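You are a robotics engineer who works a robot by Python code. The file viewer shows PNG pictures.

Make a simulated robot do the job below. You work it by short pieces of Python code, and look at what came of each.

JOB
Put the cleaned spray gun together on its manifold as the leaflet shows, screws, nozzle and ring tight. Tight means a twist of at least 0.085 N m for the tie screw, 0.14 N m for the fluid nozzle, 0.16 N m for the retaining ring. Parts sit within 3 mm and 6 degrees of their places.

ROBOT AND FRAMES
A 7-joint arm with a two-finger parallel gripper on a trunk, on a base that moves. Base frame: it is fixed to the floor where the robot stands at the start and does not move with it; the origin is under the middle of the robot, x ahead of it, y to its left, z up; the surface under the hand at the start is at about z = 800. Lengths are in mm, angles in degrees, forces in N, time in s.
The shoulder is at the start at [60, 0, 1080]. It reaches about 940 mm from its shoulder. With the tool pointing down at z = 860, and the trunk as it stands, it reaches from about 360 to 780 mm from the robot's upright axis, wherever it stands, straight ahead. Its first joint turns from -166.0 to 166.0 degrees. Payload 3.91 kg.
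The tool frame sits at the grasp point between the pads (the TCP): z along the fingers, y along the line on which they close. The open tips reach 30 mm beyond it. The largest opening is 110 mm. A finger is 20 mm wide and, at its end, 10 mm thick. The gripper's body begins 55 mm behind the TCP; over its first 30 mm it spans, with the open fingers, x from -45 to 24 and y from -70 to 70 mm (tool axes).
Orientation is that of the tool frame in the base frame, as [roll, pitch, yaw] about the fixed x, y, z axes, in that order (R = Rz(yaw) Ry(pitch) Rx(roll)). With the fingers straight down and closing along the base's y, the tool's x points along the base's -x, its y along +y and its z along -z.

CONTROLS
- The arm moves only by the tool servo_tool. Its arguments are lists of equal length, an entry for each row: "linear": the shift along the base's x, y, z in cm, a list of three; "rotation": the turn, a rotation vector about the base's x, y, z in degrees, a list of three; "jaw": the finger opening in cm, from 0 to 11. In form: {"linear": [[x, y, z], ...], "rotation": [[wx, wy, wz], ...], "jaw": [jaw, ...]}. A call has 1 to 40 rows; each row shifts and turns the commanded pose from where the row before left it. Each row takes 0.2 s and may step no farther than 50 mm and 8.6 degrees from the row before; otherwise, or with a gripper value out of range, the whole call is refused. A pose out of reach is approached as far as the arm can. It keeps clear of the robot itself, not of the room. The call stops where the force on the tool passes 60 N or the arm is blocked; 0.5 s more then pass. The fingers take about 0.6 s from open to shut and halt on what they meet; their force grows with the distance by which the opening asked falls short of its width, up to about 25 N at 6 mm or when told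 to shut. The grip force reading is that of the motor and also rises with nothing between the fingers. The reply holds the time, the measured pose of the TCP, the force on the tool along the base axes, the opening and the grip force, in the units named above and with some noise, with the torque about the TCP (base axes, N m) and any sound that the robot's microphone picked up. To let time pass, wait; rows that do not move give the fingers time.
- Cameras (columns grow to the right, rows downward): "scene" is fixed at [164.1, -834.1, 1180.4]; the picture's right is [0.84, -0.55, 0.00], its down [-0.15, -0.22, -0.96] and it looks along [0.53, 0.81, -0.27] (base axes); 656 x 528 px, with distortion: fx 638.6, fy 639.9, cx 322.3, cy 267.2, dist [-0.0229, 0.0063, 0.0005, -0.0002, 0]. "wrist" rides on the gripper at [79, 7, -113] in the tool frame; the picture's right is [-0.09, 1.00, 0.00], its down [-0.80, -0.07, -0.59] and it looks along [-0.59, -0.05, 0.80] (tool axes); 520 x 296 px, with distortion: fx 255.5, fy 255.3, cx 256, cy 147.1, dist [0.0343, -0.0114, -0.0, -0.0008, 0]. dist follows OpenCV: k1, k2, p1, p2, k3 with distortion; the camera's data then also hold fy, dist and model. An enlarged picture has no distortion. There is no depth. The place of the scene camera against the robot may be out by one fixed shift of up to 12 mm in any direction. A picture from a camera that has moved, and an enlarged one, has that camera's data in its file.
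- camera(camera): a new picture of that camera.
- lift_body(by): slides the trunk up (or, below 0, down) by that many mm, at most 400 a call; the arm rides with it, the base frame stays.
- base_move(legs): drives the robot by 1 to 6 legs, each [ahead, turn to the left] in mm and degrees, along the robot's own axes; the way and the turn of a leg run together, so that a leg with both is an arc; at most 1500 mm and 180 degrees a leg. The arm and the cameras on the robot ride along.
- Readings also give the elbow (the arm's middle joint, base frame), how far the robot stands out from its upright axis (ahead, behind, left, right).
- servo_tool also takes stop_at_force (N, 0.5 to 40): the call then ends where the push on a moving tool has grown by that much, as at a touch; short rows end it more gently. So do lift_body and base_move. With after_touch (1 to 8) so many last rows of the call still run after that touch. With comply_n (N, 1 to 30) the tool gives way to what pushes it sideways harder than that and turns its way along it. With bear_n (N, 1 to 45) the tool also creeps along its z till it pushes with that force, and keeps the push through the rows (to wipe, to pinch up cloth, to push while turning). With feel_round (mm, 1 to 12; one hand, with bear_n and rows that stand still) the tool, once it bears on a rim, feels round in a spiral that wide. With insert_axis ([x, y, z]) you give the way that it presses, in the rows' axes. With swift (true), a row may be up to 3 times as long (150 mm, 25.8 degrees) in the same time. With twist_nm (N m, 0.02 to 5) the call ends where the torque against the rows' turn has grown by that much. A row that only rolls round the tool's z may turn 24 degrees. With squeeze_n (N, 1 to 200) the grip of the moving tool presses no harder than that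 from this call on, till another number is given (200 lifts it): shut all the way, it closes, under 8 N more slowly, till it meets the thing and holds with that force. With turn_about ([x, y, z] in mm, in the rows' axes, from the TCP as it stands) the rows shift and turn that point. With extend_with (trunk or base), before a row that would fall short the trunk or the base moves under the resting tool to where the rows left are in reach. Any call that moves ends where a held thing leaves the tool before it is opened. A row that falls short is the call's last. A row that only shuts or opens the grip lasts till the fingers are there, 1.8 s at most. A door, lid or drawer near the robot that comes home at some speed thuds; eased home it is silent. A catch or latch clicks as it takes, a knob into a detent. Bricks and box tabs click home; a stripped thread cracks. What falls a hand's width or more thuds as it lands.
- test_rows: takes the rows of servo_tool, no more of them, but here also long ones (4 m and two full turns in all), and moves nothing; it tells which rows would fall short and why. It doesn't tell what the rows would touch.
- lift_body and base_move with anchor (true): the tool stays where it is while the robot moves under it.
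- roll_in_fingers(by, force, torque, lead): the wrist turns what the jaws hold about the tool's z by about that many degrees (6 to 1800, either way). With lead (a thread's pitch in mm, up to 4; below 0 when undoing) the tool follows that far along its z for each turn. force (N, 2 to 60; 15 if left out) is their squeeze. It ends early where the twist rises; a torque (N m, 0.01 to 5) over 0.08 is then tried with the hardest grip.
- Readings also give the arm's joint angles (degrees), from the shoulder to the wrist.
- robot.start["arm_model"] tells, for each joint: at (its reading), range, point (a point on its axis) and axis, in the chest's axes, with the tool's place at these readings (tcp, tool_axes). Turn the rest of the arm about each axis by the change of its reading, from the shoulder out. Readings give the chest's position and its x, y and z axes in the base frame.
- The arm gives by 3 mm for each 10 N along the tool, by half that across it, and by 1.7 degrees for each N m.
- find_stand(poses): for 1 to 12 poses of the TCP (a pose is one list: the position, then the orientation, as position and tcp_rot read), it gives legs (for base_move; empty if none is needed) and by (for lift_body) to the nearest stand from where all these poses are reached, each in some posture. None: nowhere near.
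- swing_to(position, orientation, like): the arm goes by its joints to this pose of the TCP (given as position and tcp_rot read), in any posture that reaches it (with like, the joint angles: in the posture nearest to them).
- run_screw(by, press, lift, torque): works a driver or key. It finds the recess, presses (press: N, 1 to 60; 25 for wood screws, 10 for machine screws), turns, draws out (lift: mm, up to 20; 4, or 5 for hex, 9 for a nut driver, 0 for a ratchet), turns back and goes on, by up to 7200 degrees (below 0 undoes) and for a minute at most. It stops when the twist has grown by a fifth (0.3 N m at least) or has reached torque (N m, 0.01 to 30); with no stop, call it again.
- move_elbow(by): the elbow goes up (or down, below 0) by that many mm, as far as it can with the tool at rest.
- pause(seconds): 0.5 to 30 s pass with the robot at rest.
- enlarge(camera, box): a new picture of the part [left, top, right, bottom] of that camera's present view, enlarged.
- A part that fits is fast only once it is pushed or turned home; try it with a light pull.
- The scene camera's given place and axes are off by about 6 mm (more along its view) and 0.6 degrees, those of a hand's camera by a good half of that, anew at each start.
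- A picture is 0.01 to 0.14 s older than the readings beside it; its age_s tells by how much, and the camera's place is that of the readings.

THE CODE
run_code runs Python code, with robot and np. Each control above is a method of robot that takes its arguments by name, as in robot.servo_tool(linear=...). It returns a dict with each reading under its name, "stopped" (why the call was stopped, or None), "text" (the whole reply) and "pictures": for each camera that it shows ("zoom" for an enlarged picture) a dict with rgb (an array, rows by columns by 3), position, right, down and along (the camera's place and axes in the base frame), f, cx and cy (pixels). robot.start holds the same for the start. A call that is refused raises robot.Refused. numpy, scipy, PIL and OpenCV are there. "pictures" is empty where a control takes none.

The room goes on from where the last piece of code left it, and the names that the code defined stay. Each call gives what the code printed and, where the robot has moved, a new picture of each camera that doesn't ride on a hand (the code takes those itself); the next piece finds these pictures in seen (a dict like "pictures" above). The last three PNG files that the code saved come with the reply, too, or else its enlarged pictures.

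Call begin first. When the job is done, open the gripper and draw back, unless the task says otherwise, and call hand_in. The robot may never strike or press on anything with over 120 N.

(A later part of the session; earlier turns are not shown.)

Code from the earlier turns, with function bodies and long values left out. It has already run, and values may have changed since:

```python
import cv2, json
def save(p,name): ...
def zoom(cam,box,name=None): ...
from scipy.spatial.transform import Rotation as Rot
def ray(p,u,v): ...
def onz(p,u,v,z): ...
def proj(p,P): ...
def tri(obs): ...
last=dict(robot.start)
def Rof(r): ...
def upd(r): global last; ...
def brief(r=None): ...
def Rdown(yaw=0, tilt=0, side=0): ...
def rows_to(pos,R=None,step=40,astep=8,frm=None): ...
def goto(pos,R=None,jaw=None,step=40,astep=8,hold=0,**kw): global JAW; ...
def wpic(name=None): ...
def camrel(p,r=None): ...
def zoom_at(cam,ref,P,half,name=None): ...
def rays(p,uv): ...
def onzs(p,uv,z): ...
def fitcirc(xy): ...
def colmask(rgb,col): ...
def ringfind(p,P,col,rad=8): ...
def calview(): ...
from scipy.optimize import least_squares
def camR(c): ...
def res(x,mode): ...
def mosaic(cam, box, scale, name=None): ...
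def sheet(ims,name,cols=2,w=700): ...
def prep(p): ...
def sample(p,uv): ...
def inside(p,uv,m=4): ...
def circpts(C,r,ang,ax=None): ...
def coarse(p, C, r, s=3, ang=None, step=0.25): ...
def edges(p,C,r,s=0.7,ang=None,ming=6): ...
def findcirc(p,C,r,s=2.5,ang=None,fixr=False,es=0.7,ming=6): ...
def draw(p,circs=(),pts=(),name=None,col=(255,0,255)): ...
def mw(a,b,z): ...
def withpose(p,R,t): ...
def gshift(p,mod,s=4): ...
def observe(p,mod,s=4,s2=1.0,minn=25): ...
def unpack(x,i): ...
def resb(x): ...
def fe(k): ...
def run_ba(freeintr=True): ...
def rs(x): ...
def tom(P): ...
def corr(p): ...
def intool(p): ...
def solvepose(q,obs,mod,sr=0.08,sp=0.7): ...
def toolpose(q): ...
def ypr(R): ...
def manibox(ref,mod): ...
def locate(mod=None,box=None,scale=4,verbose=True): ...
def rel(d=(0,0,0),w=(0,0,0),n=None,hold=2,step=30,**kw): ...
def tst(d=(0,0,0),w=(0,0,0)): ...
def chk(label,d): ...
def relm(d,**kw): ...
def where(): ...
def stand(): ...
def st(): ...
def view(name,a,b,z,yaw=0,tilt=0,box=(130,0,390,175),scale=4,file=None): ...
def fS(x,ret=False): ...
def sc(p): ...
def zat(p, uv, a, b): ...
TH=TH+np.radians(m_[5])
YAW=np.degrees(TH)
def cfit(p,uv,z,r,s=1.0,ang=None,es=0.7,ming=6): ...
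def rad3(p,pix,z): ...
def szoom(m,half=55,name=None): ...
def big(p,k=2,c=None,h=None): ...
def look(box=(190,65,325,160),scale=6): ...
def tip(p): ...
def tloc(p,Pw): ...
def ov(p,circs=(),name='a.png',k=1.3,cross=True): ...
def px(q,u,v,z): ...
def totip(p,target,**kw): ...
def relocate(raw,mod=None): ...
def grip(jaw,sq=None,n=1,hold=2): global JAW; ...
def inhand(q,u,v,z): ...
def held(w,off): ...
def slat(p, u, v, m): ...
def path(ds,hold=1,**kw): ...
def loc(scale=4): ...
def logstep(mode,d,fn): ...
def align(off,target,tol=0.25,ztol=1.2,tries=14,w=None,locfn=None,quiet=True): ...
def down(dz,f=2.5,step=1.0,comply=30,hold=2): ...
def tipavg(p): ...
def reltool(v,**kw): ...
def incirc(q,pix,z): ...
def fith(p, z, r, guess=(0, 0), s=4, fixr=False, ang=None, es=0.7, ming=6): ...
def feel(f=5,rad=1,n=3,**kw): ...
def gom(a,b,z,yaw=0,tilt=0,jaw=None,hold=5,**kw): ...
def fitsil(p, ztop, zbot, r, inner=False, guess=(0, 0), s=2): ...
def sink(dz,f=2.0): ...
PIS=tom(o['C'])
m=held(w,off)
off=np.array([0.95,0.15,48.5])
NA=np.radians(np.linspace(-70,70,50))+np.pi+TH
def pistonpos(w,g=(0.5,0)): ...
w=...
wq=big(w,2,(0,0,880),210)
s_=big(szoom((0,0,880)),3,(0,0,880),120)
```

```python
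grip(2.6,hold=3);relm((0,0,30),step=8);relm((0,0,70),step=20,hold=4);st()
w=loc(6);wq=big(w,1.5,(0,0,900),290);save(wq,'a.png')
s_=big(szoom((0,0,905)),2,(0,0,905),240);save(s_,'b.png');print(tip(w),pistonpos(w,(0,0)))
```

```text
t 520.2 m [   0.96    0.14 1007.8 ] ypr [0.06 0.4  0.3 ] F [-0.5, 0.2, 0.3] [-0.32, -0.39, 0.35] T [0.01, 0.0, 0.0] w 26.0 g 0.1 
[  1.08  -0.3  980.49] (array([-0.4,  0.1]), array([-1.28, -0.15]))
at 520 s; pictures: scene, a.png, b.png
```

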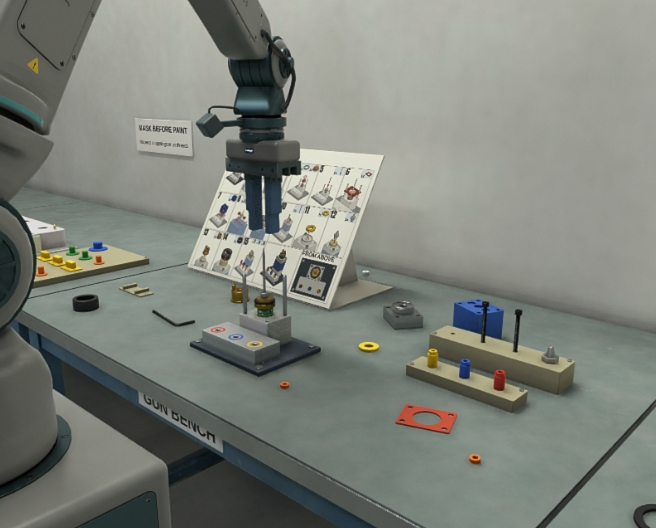

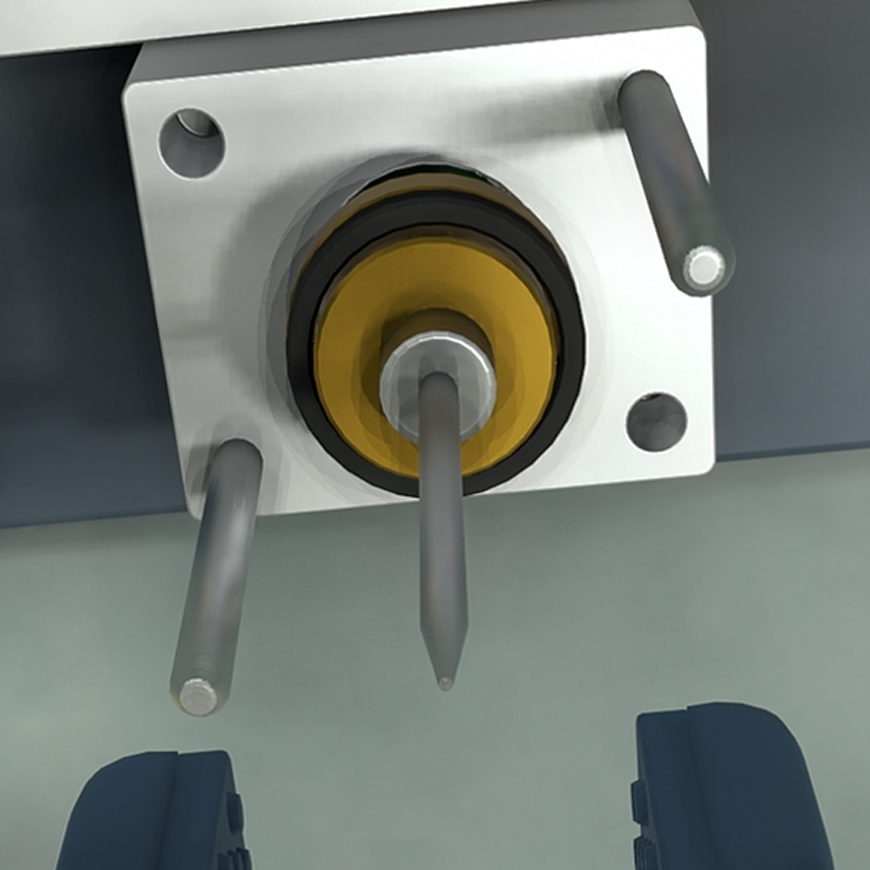

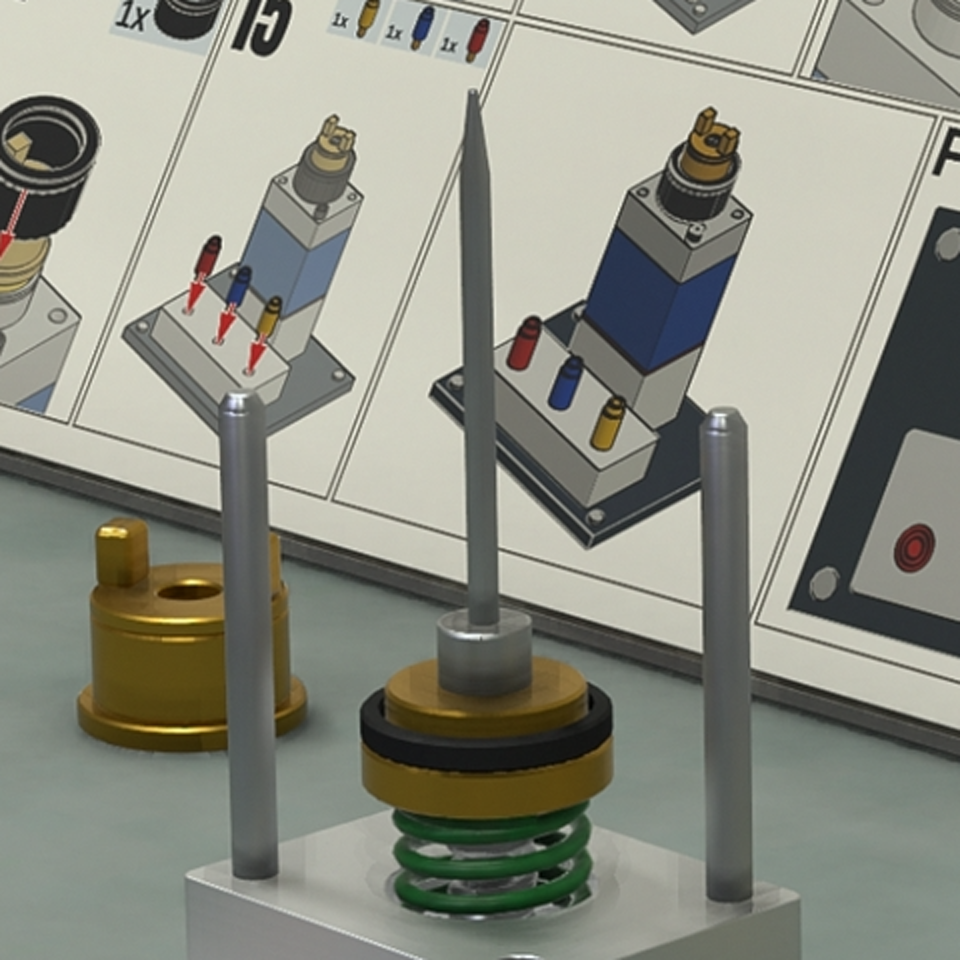

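```python
P,e=tri([(wq,445,683),(s_,473,91)]);NT=tom(P);print('needle tip',NT,e)
def fitpart(p,circ,R0,t0,s=3,prior_tilt=3.0,es=(0.6,0.35),minn=15,ming=6):
    # pose of a part (circles (x,y,z,r) in its own frame, z up) in the frame of picture p
    R,t=R0,np.array(t0,float);obs={}
    def local(R,t): return withpose(p,R.inv()*camR(p),R.inv().apply(p['position']-t))
    if s:
        q=local(R,t);cs=[]
        ang=np.linspace(0,2*np.pi,24,endpoint=False)
        A=np.concatenate([circpts(c[:3],c[3]-0.3,ang) for c in circ]);B=np.concatenate([circpts(c[:3],c[3]+0.3,ang) for c in circ])
        g=np.arange(-s,s+1e-6,0.3);D=np.stack(np.meshgrid(g,g,[0.]),-1).reshape(-1,3);best=(-1,)
        for th in np.arange(-2,2.1,0.5):
            Rz=Rot.from_euler('z',th,degrees=True)
            a=proj(q,Rz.apply(A)[None]+D[:,None]);b=proj(q,Rz.apply(B)[None]+D[:,None])
            sc_=(np.sqrt(np.linalg.norm(sample(q,a)-sample(q,b),axis=-1))*inside(q,a)).mean(1)
            if sc_.max()>best[0]: best=(sc_.max(),Rz,D[sc_.argmax()])
        t=t+R.apply(best[2]);R=R*best[1]
    for it,e_ in enumerate(es):
        q=local(R,t);obs={}
        for i,c in enumerate(circ):
            o=findcirc(q,c[:3],c[3],0.9 if it==0 else 0,es=e_,ming=ming)
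            if o and o['n']>=minn and abs(o['r']-c[3])<0.3: obs[i]=o['uv']
        def f(x):
            q=local(R*Rot.from_rotvec(x[:3],degrees=True),t+x[3:]);out=[x[:2]/prior_tilt,x[3:]/3]
            for i,uv in obs.items():
                c=circ[i];out.append((np.linalg.norm(onzs(q,uv,c[2])[:,:2]-c[:2],axis=1)-c[3])/0.15)
            return np.concatenate(out)
        so=least_squares(f,np.zeros(6),loss='soft_l1');R=R*Rot.from_rotvec(so.x[:3],degrees=True);t=t+so.x[3:]
    return R,t,{i:len(v) for i,v in obs.items()},float(np.sqrt((so.fun[5:]**2).mean())*0.15)
def drawpart(p,circ,R,t,name,k=1):
    q=big(p,k) if k!=1 else p;im=q['rgb'].copy()
    for c in circ:
        for x in proj(q,t+R.apply(circpts(c[:3],c[3],np.linspace(0,2*np.pi,int(10+3*c[3]),endpoint=False)))): cv2.circle(im,(int(round(x[0])),int(round(x[1]))),1,(0,255,255),-1)
    save(im,name)
def Rman(yaw): return Rot.from_euler('z',YAW+yaw,degrees=True)
def mang(R): 
    a=R.as_euler('ZYX',degrees=True);return np.array([(a[0]-YAW+180)%360-180,a[1],a[2]])
H4=[(sx*18,sy*25,0,3.35) for sx in(-1,1) for sy in(-1,1)]
GAS=H4+[(0,0,0,16.55)]
gy=20.4;gd=np.array([-np.sin(np.radians(gy)),np.cos(np.radians(gy))]);G0=np.array([-23.8,-312.2])+29*gd
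gom(0,0,1040);gom(G0[0],G0[1],1000,gy+90,jaw=6.2);gom(G0[0],G0[1],865,gy+90);st()
p=look((150,0,370,150),5);R,t,ob,rms=fitpart(p,GAS,Rman(gy),mw(-23.8,-312.2,803.4));print(tom(t),mang(R),ob,rms,tip(p),ypr(toolpose(p)[1])-[YAW,0,0],tloc(p,t))
drawpart(p,GAS,R,t,'a.png')
```

```text
needle tip [  0.02   0.27 955.32] [0.05, 0.05]
t 527.3 m [ -35.37 -283.96  865.1 ] ypr [110.16  -0.    -0.1 ] F [0.6, -0.1, 0.1] [0.19, 0.04, -0.23] T [0.02, 0.0, 0.02] w 61.9 g 0.0 
[ -24.67 -310.65  804.72] [20.49  0.05  0.17] {0: 41, 1: 60, 2: 60, 3: 60} 0.027736136721070455 [ -33.84 -281.49  837.61] [110.28   0.09  -0.05] [30.58  1.53 60.35]
at 527 s; pictures: scene, a.png
```

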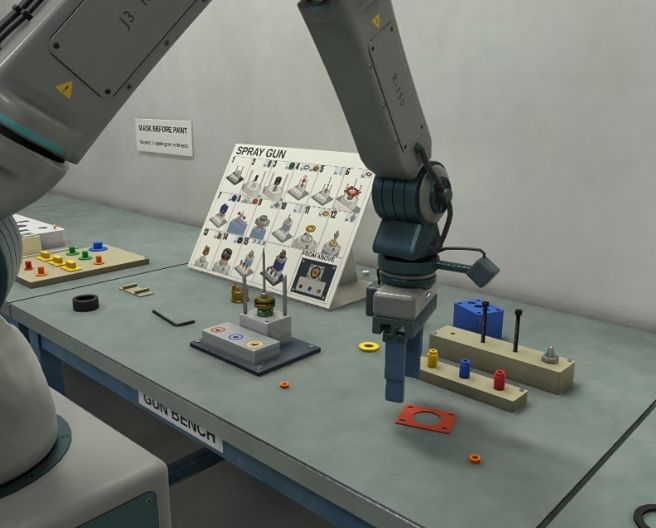

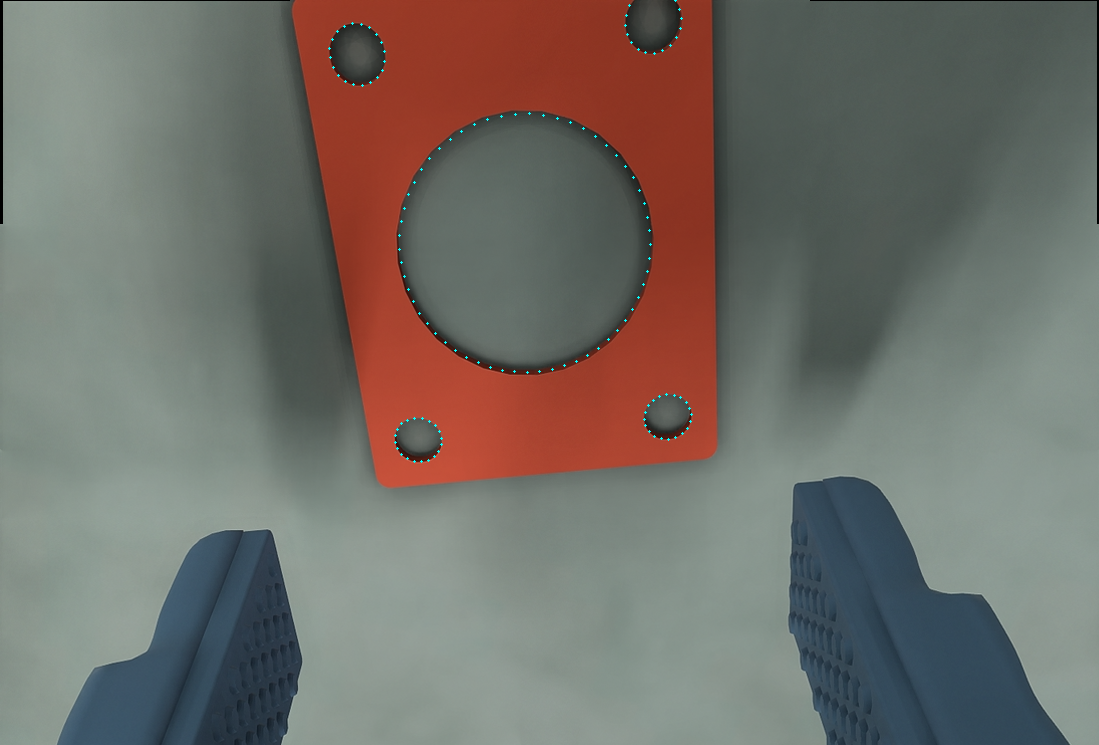

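```python
GAS=H4+[(0,0,0,16.85)]
RT=Rot.from_matrix([[0,-1,0],[-1,0,0],[0,0,-1]])  # part frame in the tool when the jaws close along the part's x
def gfit(guess,circ=GAS,Rg=RT,box=(150,0,370,150),scale=5,s=3):
    p=intool(look(box,scale));R,t,ob,rms=fitpart(p,circ,Rg,guess,s=s)
    print('in tool',t,(Rg.inv()*R).as_euler('xyz',degrees=True),ob,'rms %.2f'%rms);return p,R,t
tl=tloc(p,t);reltool(tl-[28.5,0,31],step=10,hold=4);p,R,t=gfit([28.5,0,31])
reltool([(t[0]-28.5)*0.7,t[1]*0.7,t[2]-28.5],hold=3,stop_at_force=3)
sink(6,3);upd(robot.pause(seconds=0.5));st();p,R,t=gfit([28.5,0,25.7]);drawpart(p,GAS,R,t,'a.png')
```

```text
in tool [26.98 -0.23 29.64] [0.08 0.1  0.19] {0: 60, 1: 60, 2: 60, 3: 60, 4: 60} rms 0.04
STOPPED the force on the tool changed by as much as was asked; the commanded pose is now
t 531.5 m [ -35.14 -286.38  830.1 ] ypr [110.36  -0.     0.1 ] F [0.9, 0.4, -0.9] [0.85, -0.2, 1.16] T [-0.02, 0.01, 0.0] w 62.0 g 0.0 
in tool [27.21  0.05 25.61] [0.04 0.08 0.19] {0: 60, 1: 60, 2: 60, 3: 60, 4: 60} rms 0.04
at 531 s; pictures: scene, a.png
```

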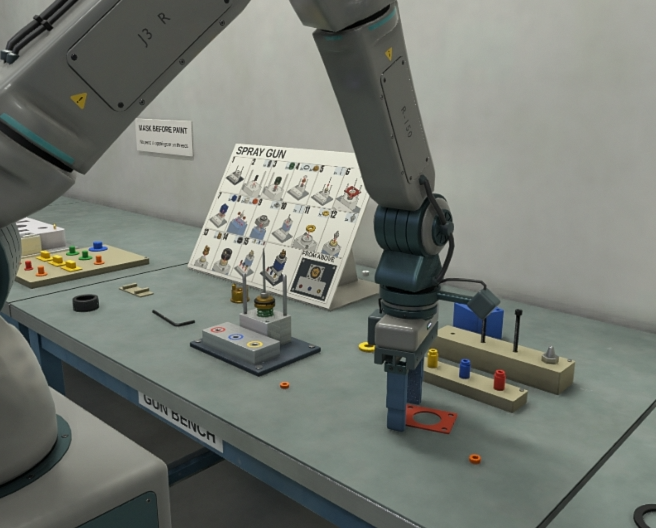

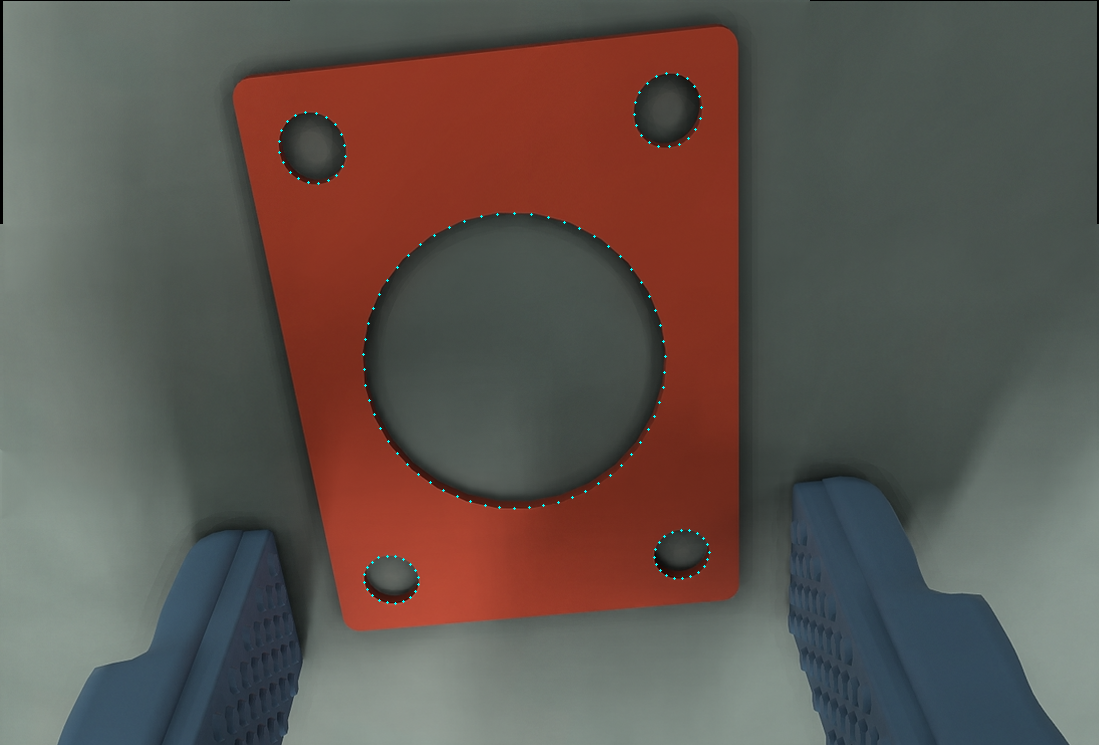

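```python
reltool([-1.3,0,-2],hold=3);sink(4,2.5);upd(robot.pause(seconds=0.5));st();p,R,t=gfit([28.5,0,25.7],s=2)
grip(0,10,hold=6);st();p,R,t=gfit(t,s=2)
relm((0,0,10),step=2.5,hold=3);st();p,R,t=gfit(t,s=2);drawpart(p,GAS,R,t,'a.png')
m=tip(corr(wpic()));s_=big(szoom(m+[8,-20,0]),2,m+[8,-20,0],220);save(s_,'b.png')
```

```text
STOPPED the force on the tool changed by as much as was asked; the commanded pose is now
t 533.9 m [ -35.8  -285.71  829.8 ] ypr [110.36  -0.     0.1 ] F [-0.4, -1.2, 0.4] [0.35, -0.33, 0.55] T [0.0, 0.01, -0.02] w 62.1 g 0.1 
in tool [28.34 -0.61 25.62] [0.07 0.07 0.18] {0: 60, 1: 60, 2: 60, 3: 60, 4: 60} rms 0.04
t 536.0 m [ -35.8  -285.71  829.8 ] ypr [110.36  -0.     0.1 ] F [0.3, 0.7, 0.2] [0.03, -0.24, 0.21] T [0.0, 0.0, 0.03] w 49.7 g 9.2 
in tool [28.44 -0.01 25.61] [0.07 0.04 0.27] {0: 60, 1: 60, 2: 60, 3: 60, 4: 60} rms 0.04
t 537.5 m [ -33.95 -285.75  840.8 ] ypr [110.36  -0.     0.1 ] F [0.1, 0.3, -0.4] [-0.05, 0.28, -0.03] T [0.02, 0.01, 0.01] w 49.7 g 9.5 
in tool [28.43 -0.04 25.81] [ 0.49 -0.01  0.34] {0: 60, 1: 59, 2: 60, 3: 60, 4: 51} rms 0.08
at 538 s; pictures: scene, a.png, b.png
```

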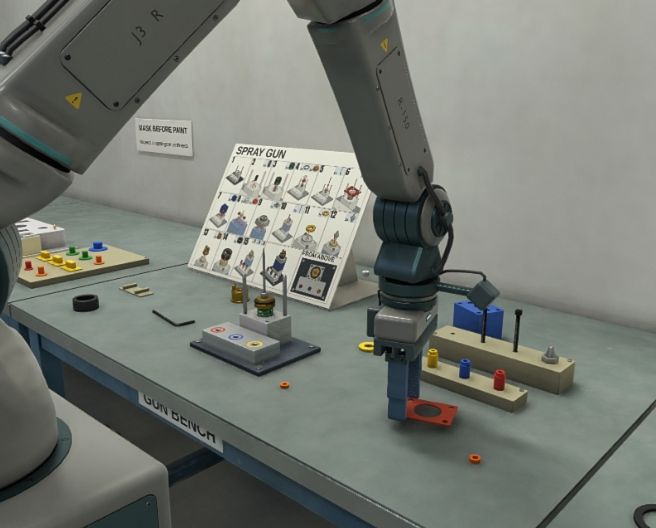

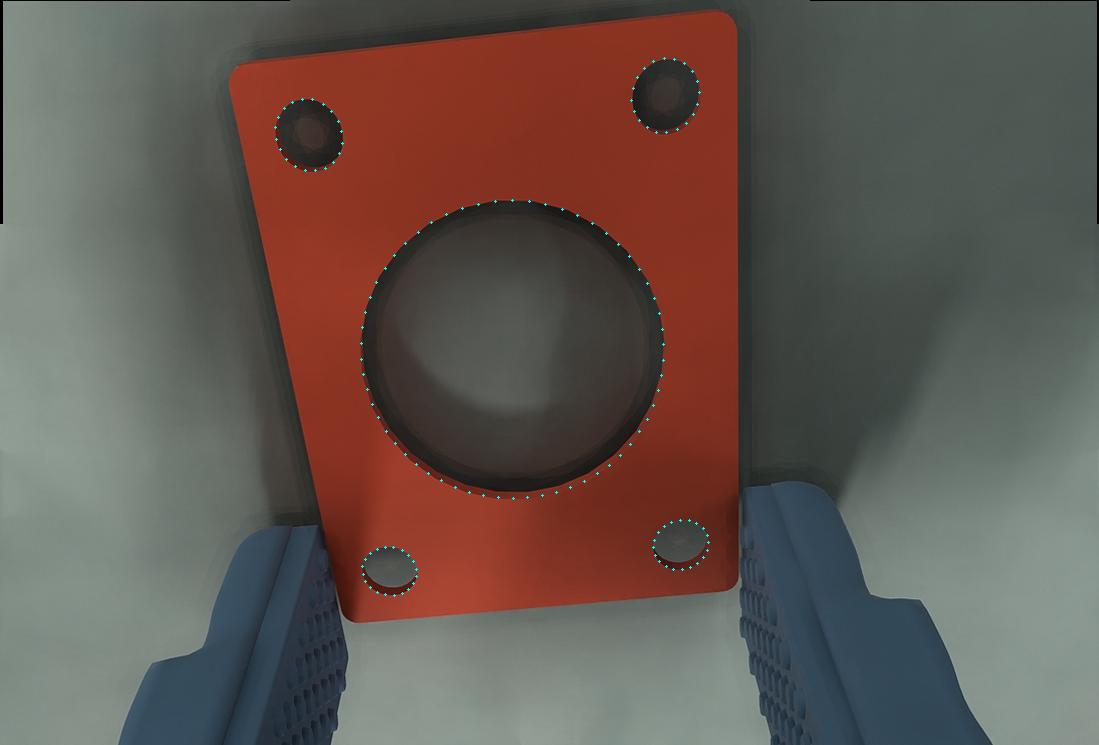

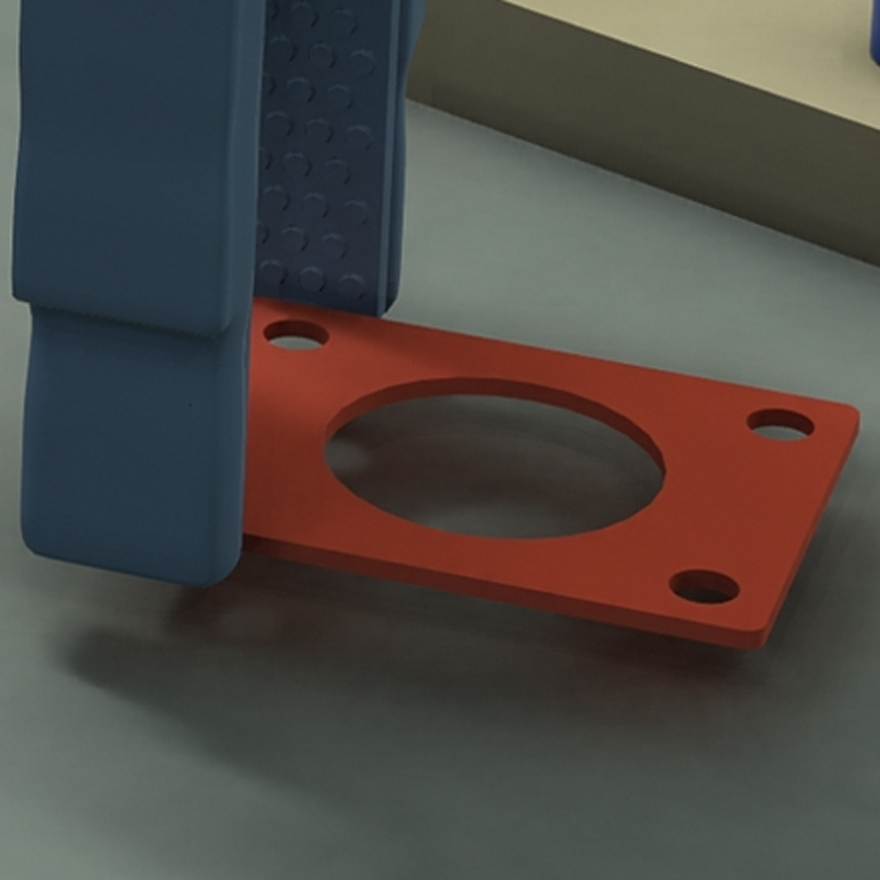

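```python
grip(0,16,hold=4);p,R,t=gfit(t,s=1)
upd(robot.pause(seconds=8));p,R,t=gfit(t,s=1)
path([(0,0,8),(0,0,8),(0,0,-8),(0,0,8)],hold=3);p,R,t=gfit(t,s=1);st()
```

```text
in tool [28.43 -0.04 25.8 ] [ 0.48 -0.01  0.34] {0: 60, 1: 59, 2: 60, 3: 60, 4: 51} rms 0.08
in tool [28.43 -0.04 25.81] [ 0.48 -0.02  0.34] {0: 60, 1: 60, 2: 60, 3: 60, 4: 52} rms 0.08
in tool [28.45 -0.03 25.75] [0.41 0.07 0.35] {0: 60, 1: 48, 2: 60, 3: 58, 4: 59} rms 0.08
t 548.1 m [ -36.18 -286.02  857.3 ] ypr [110.36  -0.     0.1 ] F [-0.9, 0.0, 0.3] [0.12, 0.15, -0.07] T [-0.03, 0.02, 0.0] w 49.7 g 14.2
at 548 s; pictures: scene, 2484_zoom.png, 2485_zoom.png, 2486_zoom.png
```

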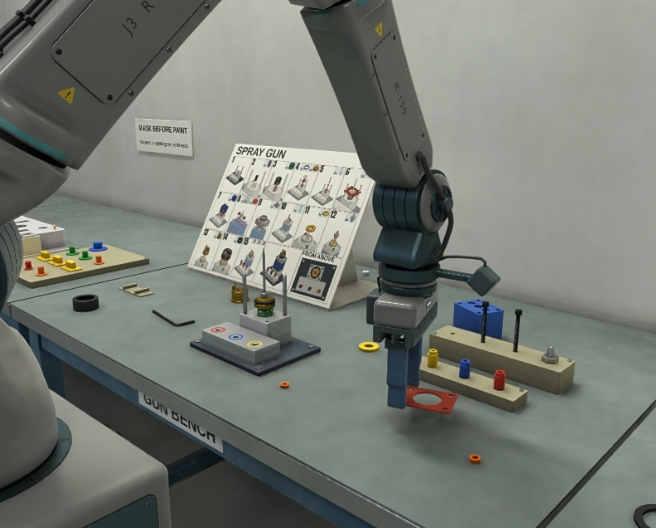

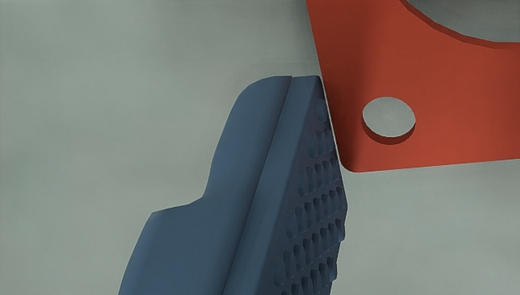

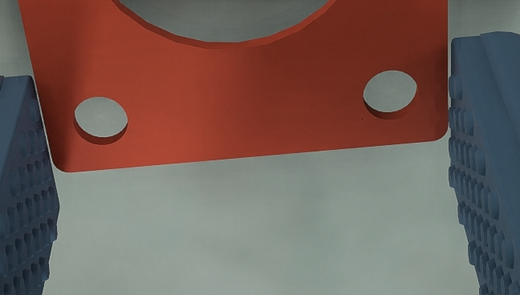

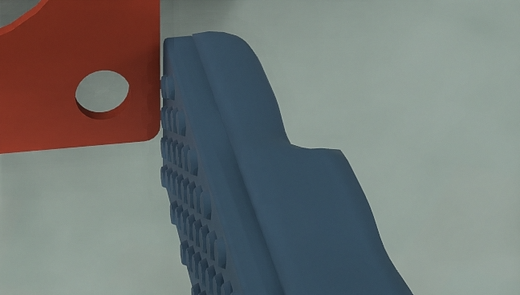

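```python
GR,Gt=R,t.copy();off=np.array([28.44,-0.03,27.7])
gom(-35,-285,1035,100,step=25);gom(0,28.4,1035,89.7,step=25);st()
LBOX=(170,0,410,150)
def partw(w,Rp,tp):
    P,R=toolpose(w);return tom(P+R.apply(tp)),mang(R*Rp)
w=loc();print(list(w['obs']),partw(w,GR,off))
relm(np.array([0,0,965])-held(w,off),hold=4,step=15);w=loc();print(list(w['obs']),partw(w,GR,off));save(w,'a.png')
```

```text
t 554.5 m [   1.33   31.14 1035.4 ] ypr [89.46  0.1   0.4 ] F [-0.3, -0.5, 0.1] [-0.07, 0.13, -0.03] T [0.04, 0.0, -0.01] w 49.7 g 15.1 
['bo', 'ro', 'bi', 'ri', 'hB', 'rv2', 'rv4'] (array([   1.49,    1.2 , 1007.01]), array([-0.13,  0.5 ,  0.59]))
['bo', 'ro', 'bi', 'ri', 'hB', 'rv2', 'rv4'] (array([ -0.74,  -0.31, 964.65]), array([-0.15,  0.47,  0.61]))
at 556 s; pictures: scene, a.png
```

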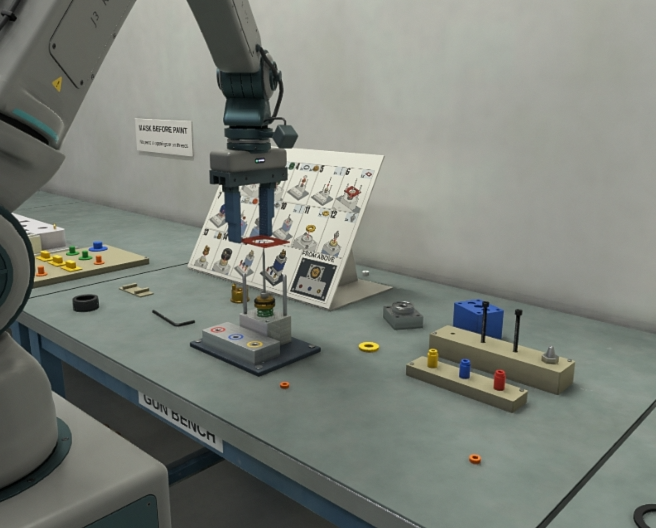

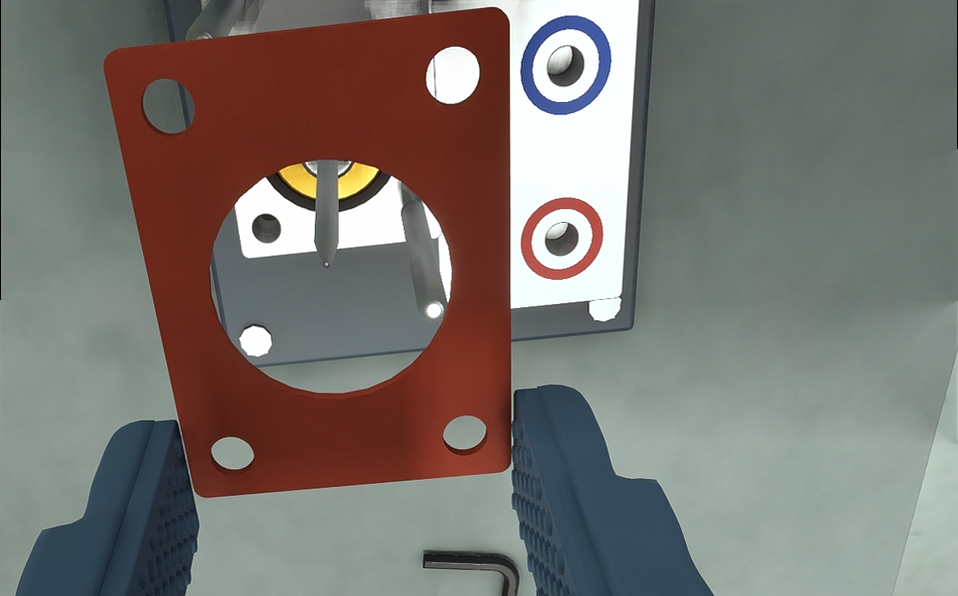

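```python
LBOX=(190,0,390,150)
relm(np.array([0,0,922])-held(w,off),hold=4,step=8,stop_at_force=2.5)
w=align(off,(0,0,918),tol=0.3,ztol=1);print(list(w['obs']),partw(w,GR,off))
sink(7,1.8);w=loc();print(partw(w,GR,off));st();save(w,'a.png')
s_=big(szoom((0,0,905)),2,(0,0,905),240);save(s_,'b.png')
```

```text
aligned after 14 err [-0.17 -0.11  0.27] feat 6
['bo', 'ro', 'bi', 'ri', 'hB', 'rv2'] (array([  0.17,   0.11, 917.73]), array([-0.15,  0.5 ,  0.62]))
STOPPED the force on the tool changed by as much as was asked; the commanded pose is now
(array([  0.31,   0.28, 913.65]), array([-0.15,  0.48,  0.6 ]))
t 572.7 m [ -0.45  29.31 941.8 ] ypr [89.46  0.1   0.4 ] F [0.4, -0.8, 1.0]  T [-0.06, 0.05, 0.01] w 49.7 g 14.5 the force on the tool changed by as much as was asked; the commanded pose is now the measured one
at 573 s; pictures: scene, a.png, b.png
```

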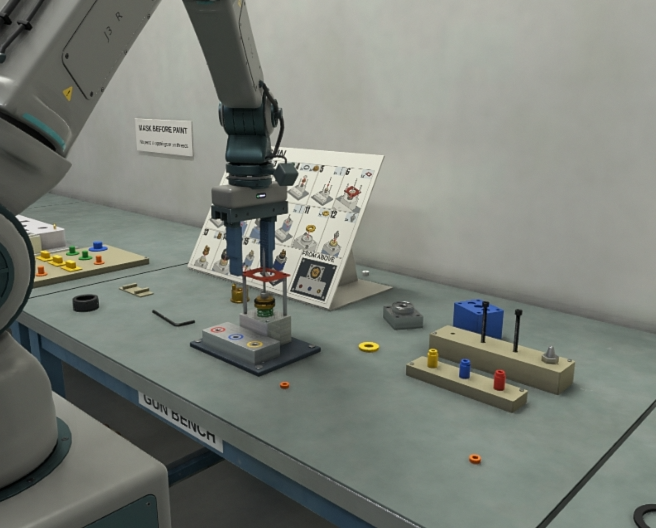

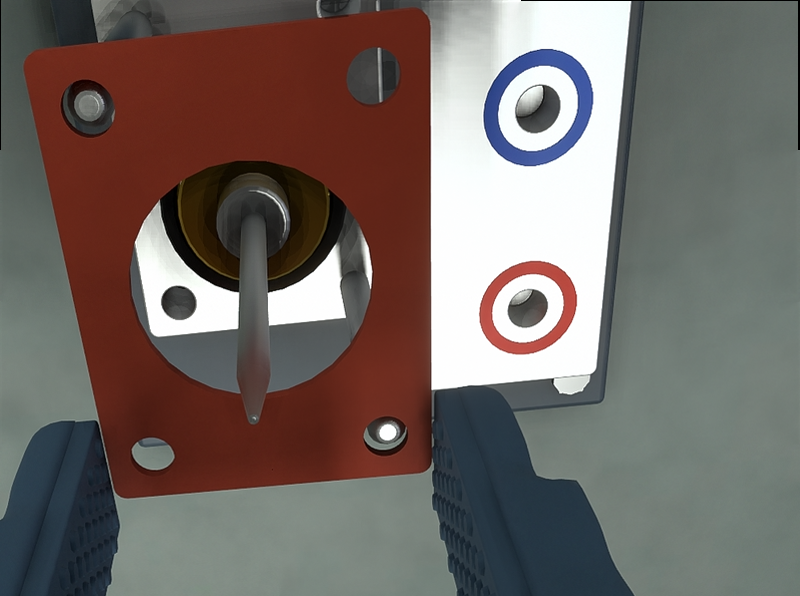

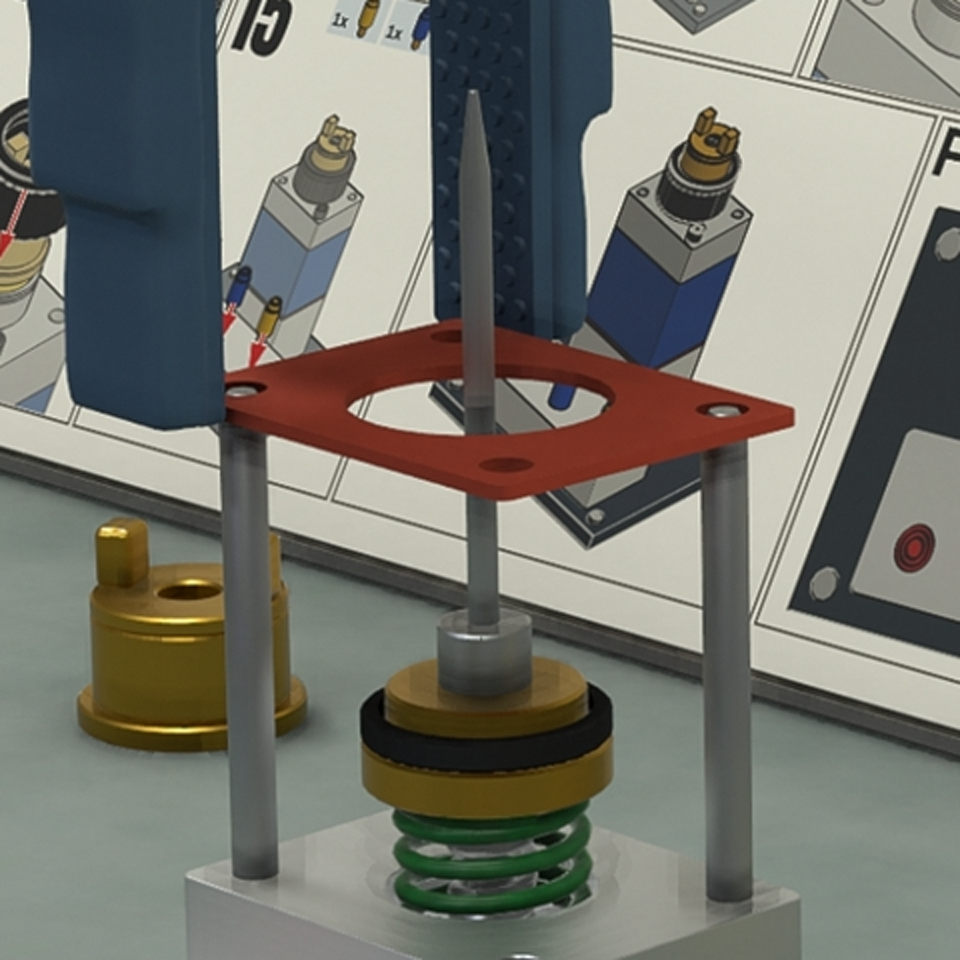

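```python
upd(robot.lift_body(by=1.5))
p,R,t=gfit(Gt,s=1)
def sinktries(off,xy,z0,zgoal,f=1.5,tol=0.2,n=6,dz=None):
    for k in range(n):
        w=align(off,(xy[0],xy[1],z0),tol=tol,ztol=0.9,tries=25)
        r=sink(held(w,off)[2]-zgoal+0.5,f);w=loc();m=held(w,off);print(' try',k,m,last['force'])
        if m[2]<zgoal+1.0: return w,True
        upd(robot.lift_body(by=1.5))
    return w,False
w,ok=sinktries(off,(0,0),915,910,n=3);print(ok);st()
s_=big(szoom((0,0,905)),2,(0,0,905),240);save(s_,'b.png')
```

```text
in tool [28.45 -0.04 25.75] [0.35 0.11 0.35] {0: 60, 1: 57, 2: 60, 3: 58, 4: 45} rms 0.08
aligned after 5 err [-0.03  0.05  0.51] feat 6
 try 0 [  0.1    0.16 910.05] [-0.4, 0.9, -0.4]
True
t 578.9 m [  1.03  29.06 938.7 ] ypr [89.46  0.1   0.4 ] F [-0.4, 0.9, -0.4]  T [0.01, 0.02, 0.0] w 49.7 g 14.8
at 579 s; pictures: scene, b.png
```

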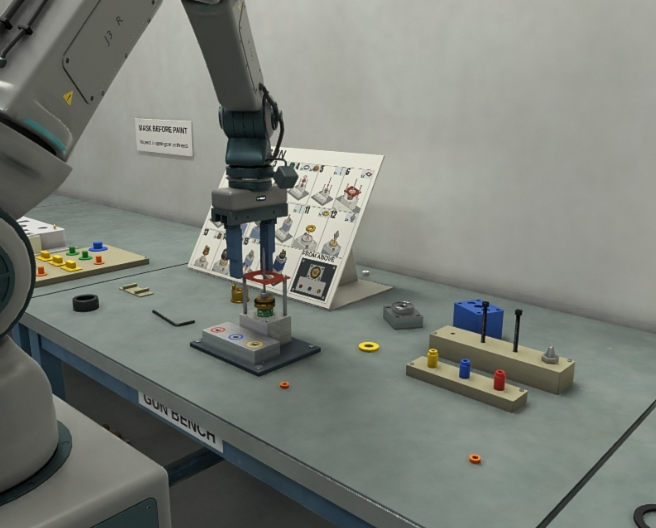

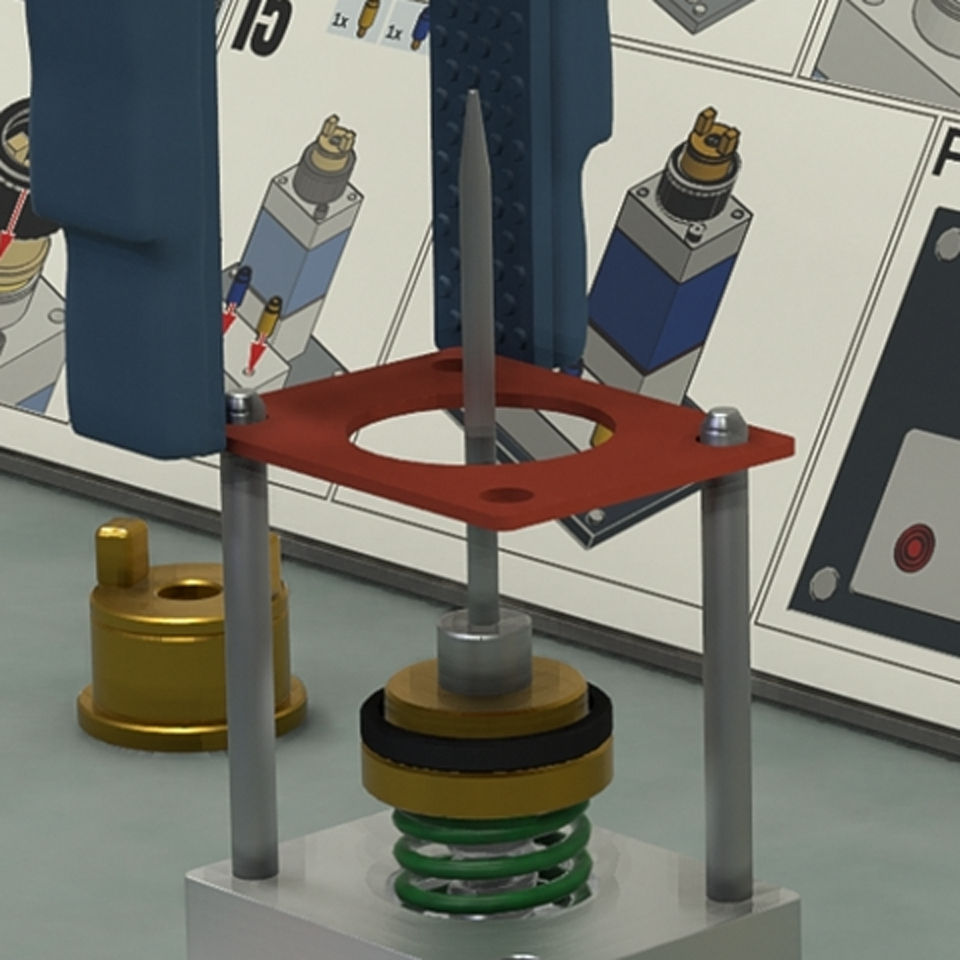

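```python
for i in range(6):
    z=held(w,off)[2]
    if z<879.5: break
    down(min(11,z-878),f=2.5,step=1.5,comply=2);w=loc();print(partw(w,GR,off),last['force'],len(w['obs']))
p,R,t=gfit(Gt,s=1)
s_=big(szoom((0,0,915)),2,(0,0,915),260);save(s_,'b.png');save(w,'a.png')
```

```text
(array([ -0.29,  -0.22, 898.64]), array([-0.07,  0.47,  0.6 ])) [0.5, -0.5, -0.9] 6
(array([ -0.02,   0.29, 887.89]), array([-0.13,  0.44,  0.49])) [-0.1, 0.9, 0.6] 5
(array([ -0.17,   0.31, 877.16]), array([-0.15,  0.45,  0.56])) [0.0, 0.0, -0.6] 4
in tool [28.44 -0.04 25.72] [1.44 1.88 0.43] {0: 60, 1: 48, 2: 43, 3: 55, 4: 54} rms 0.11
at 585 s; pictures: scene, b.png, a.png
```

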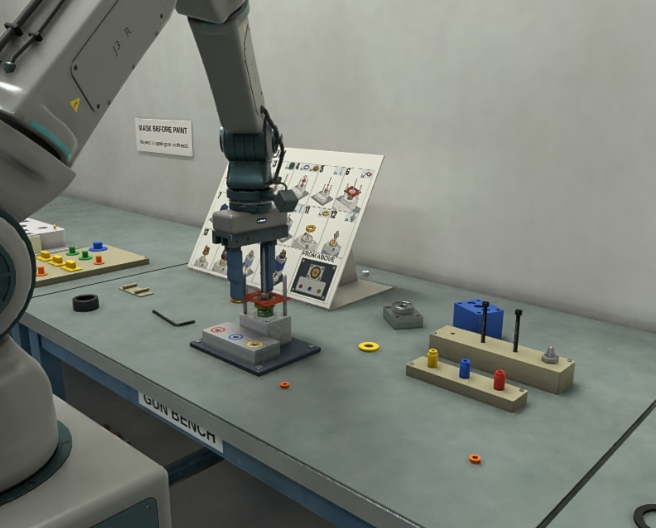

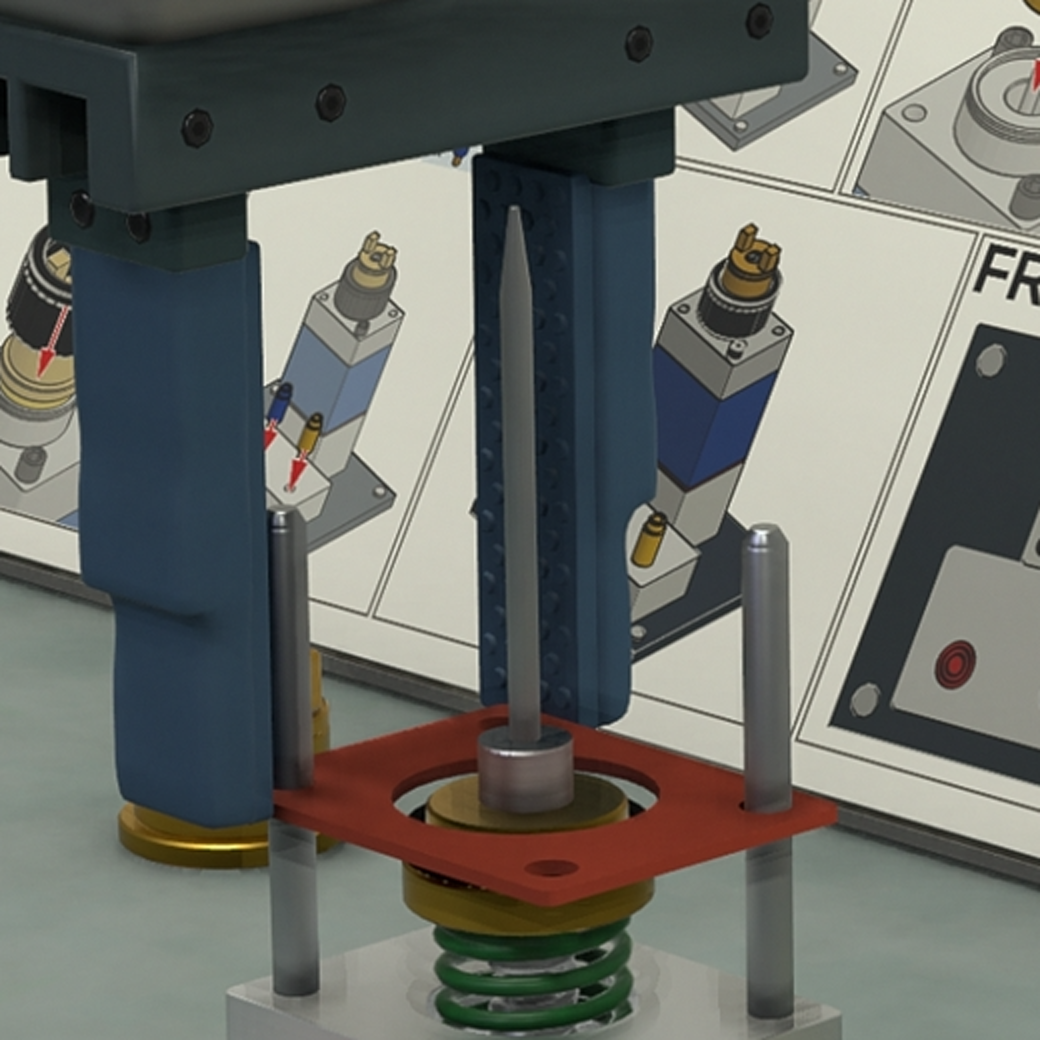

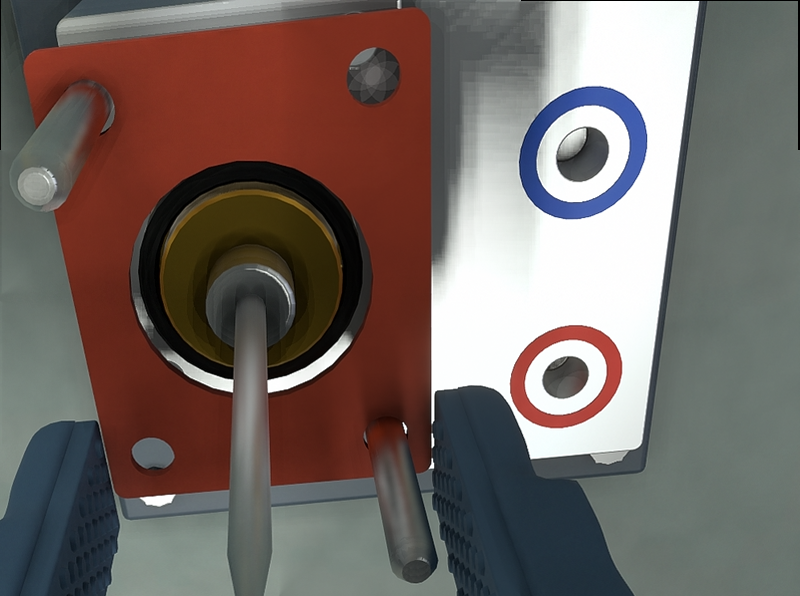

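```python
for i in range(5):
    z=held(w,off)[2]
    if z<852.6: break
    r=down(min(9,z-851.0),f=2.2,step=1.0,comply=2);w=loc();print(partw(w,GR,off),last['force'],len(w['obs']))
    if r['stopped']: break
s_=big(szoom((0,0,905)),2,(0,0,905),260);save(s_,'b.png');save(w,'a.png')
```

```text
(array([  0.01,   0.28, 868.34]), array([-0.15,  0.37,  0.62])) [0.5, 0.2, 0.4] 5
(array([  0.15,  -0.7 , 858.18]), array([-0.37,  1.29,  1.89])) [0.2, -0.1, 0.1] 6
(array([ -0.21,   0.17, 852.41]), array([-0.14,  0.51,  0.75])) [0.2, -1.1, -0.4] 7
at 592 s; pictures: scene, b.png, a.png
```

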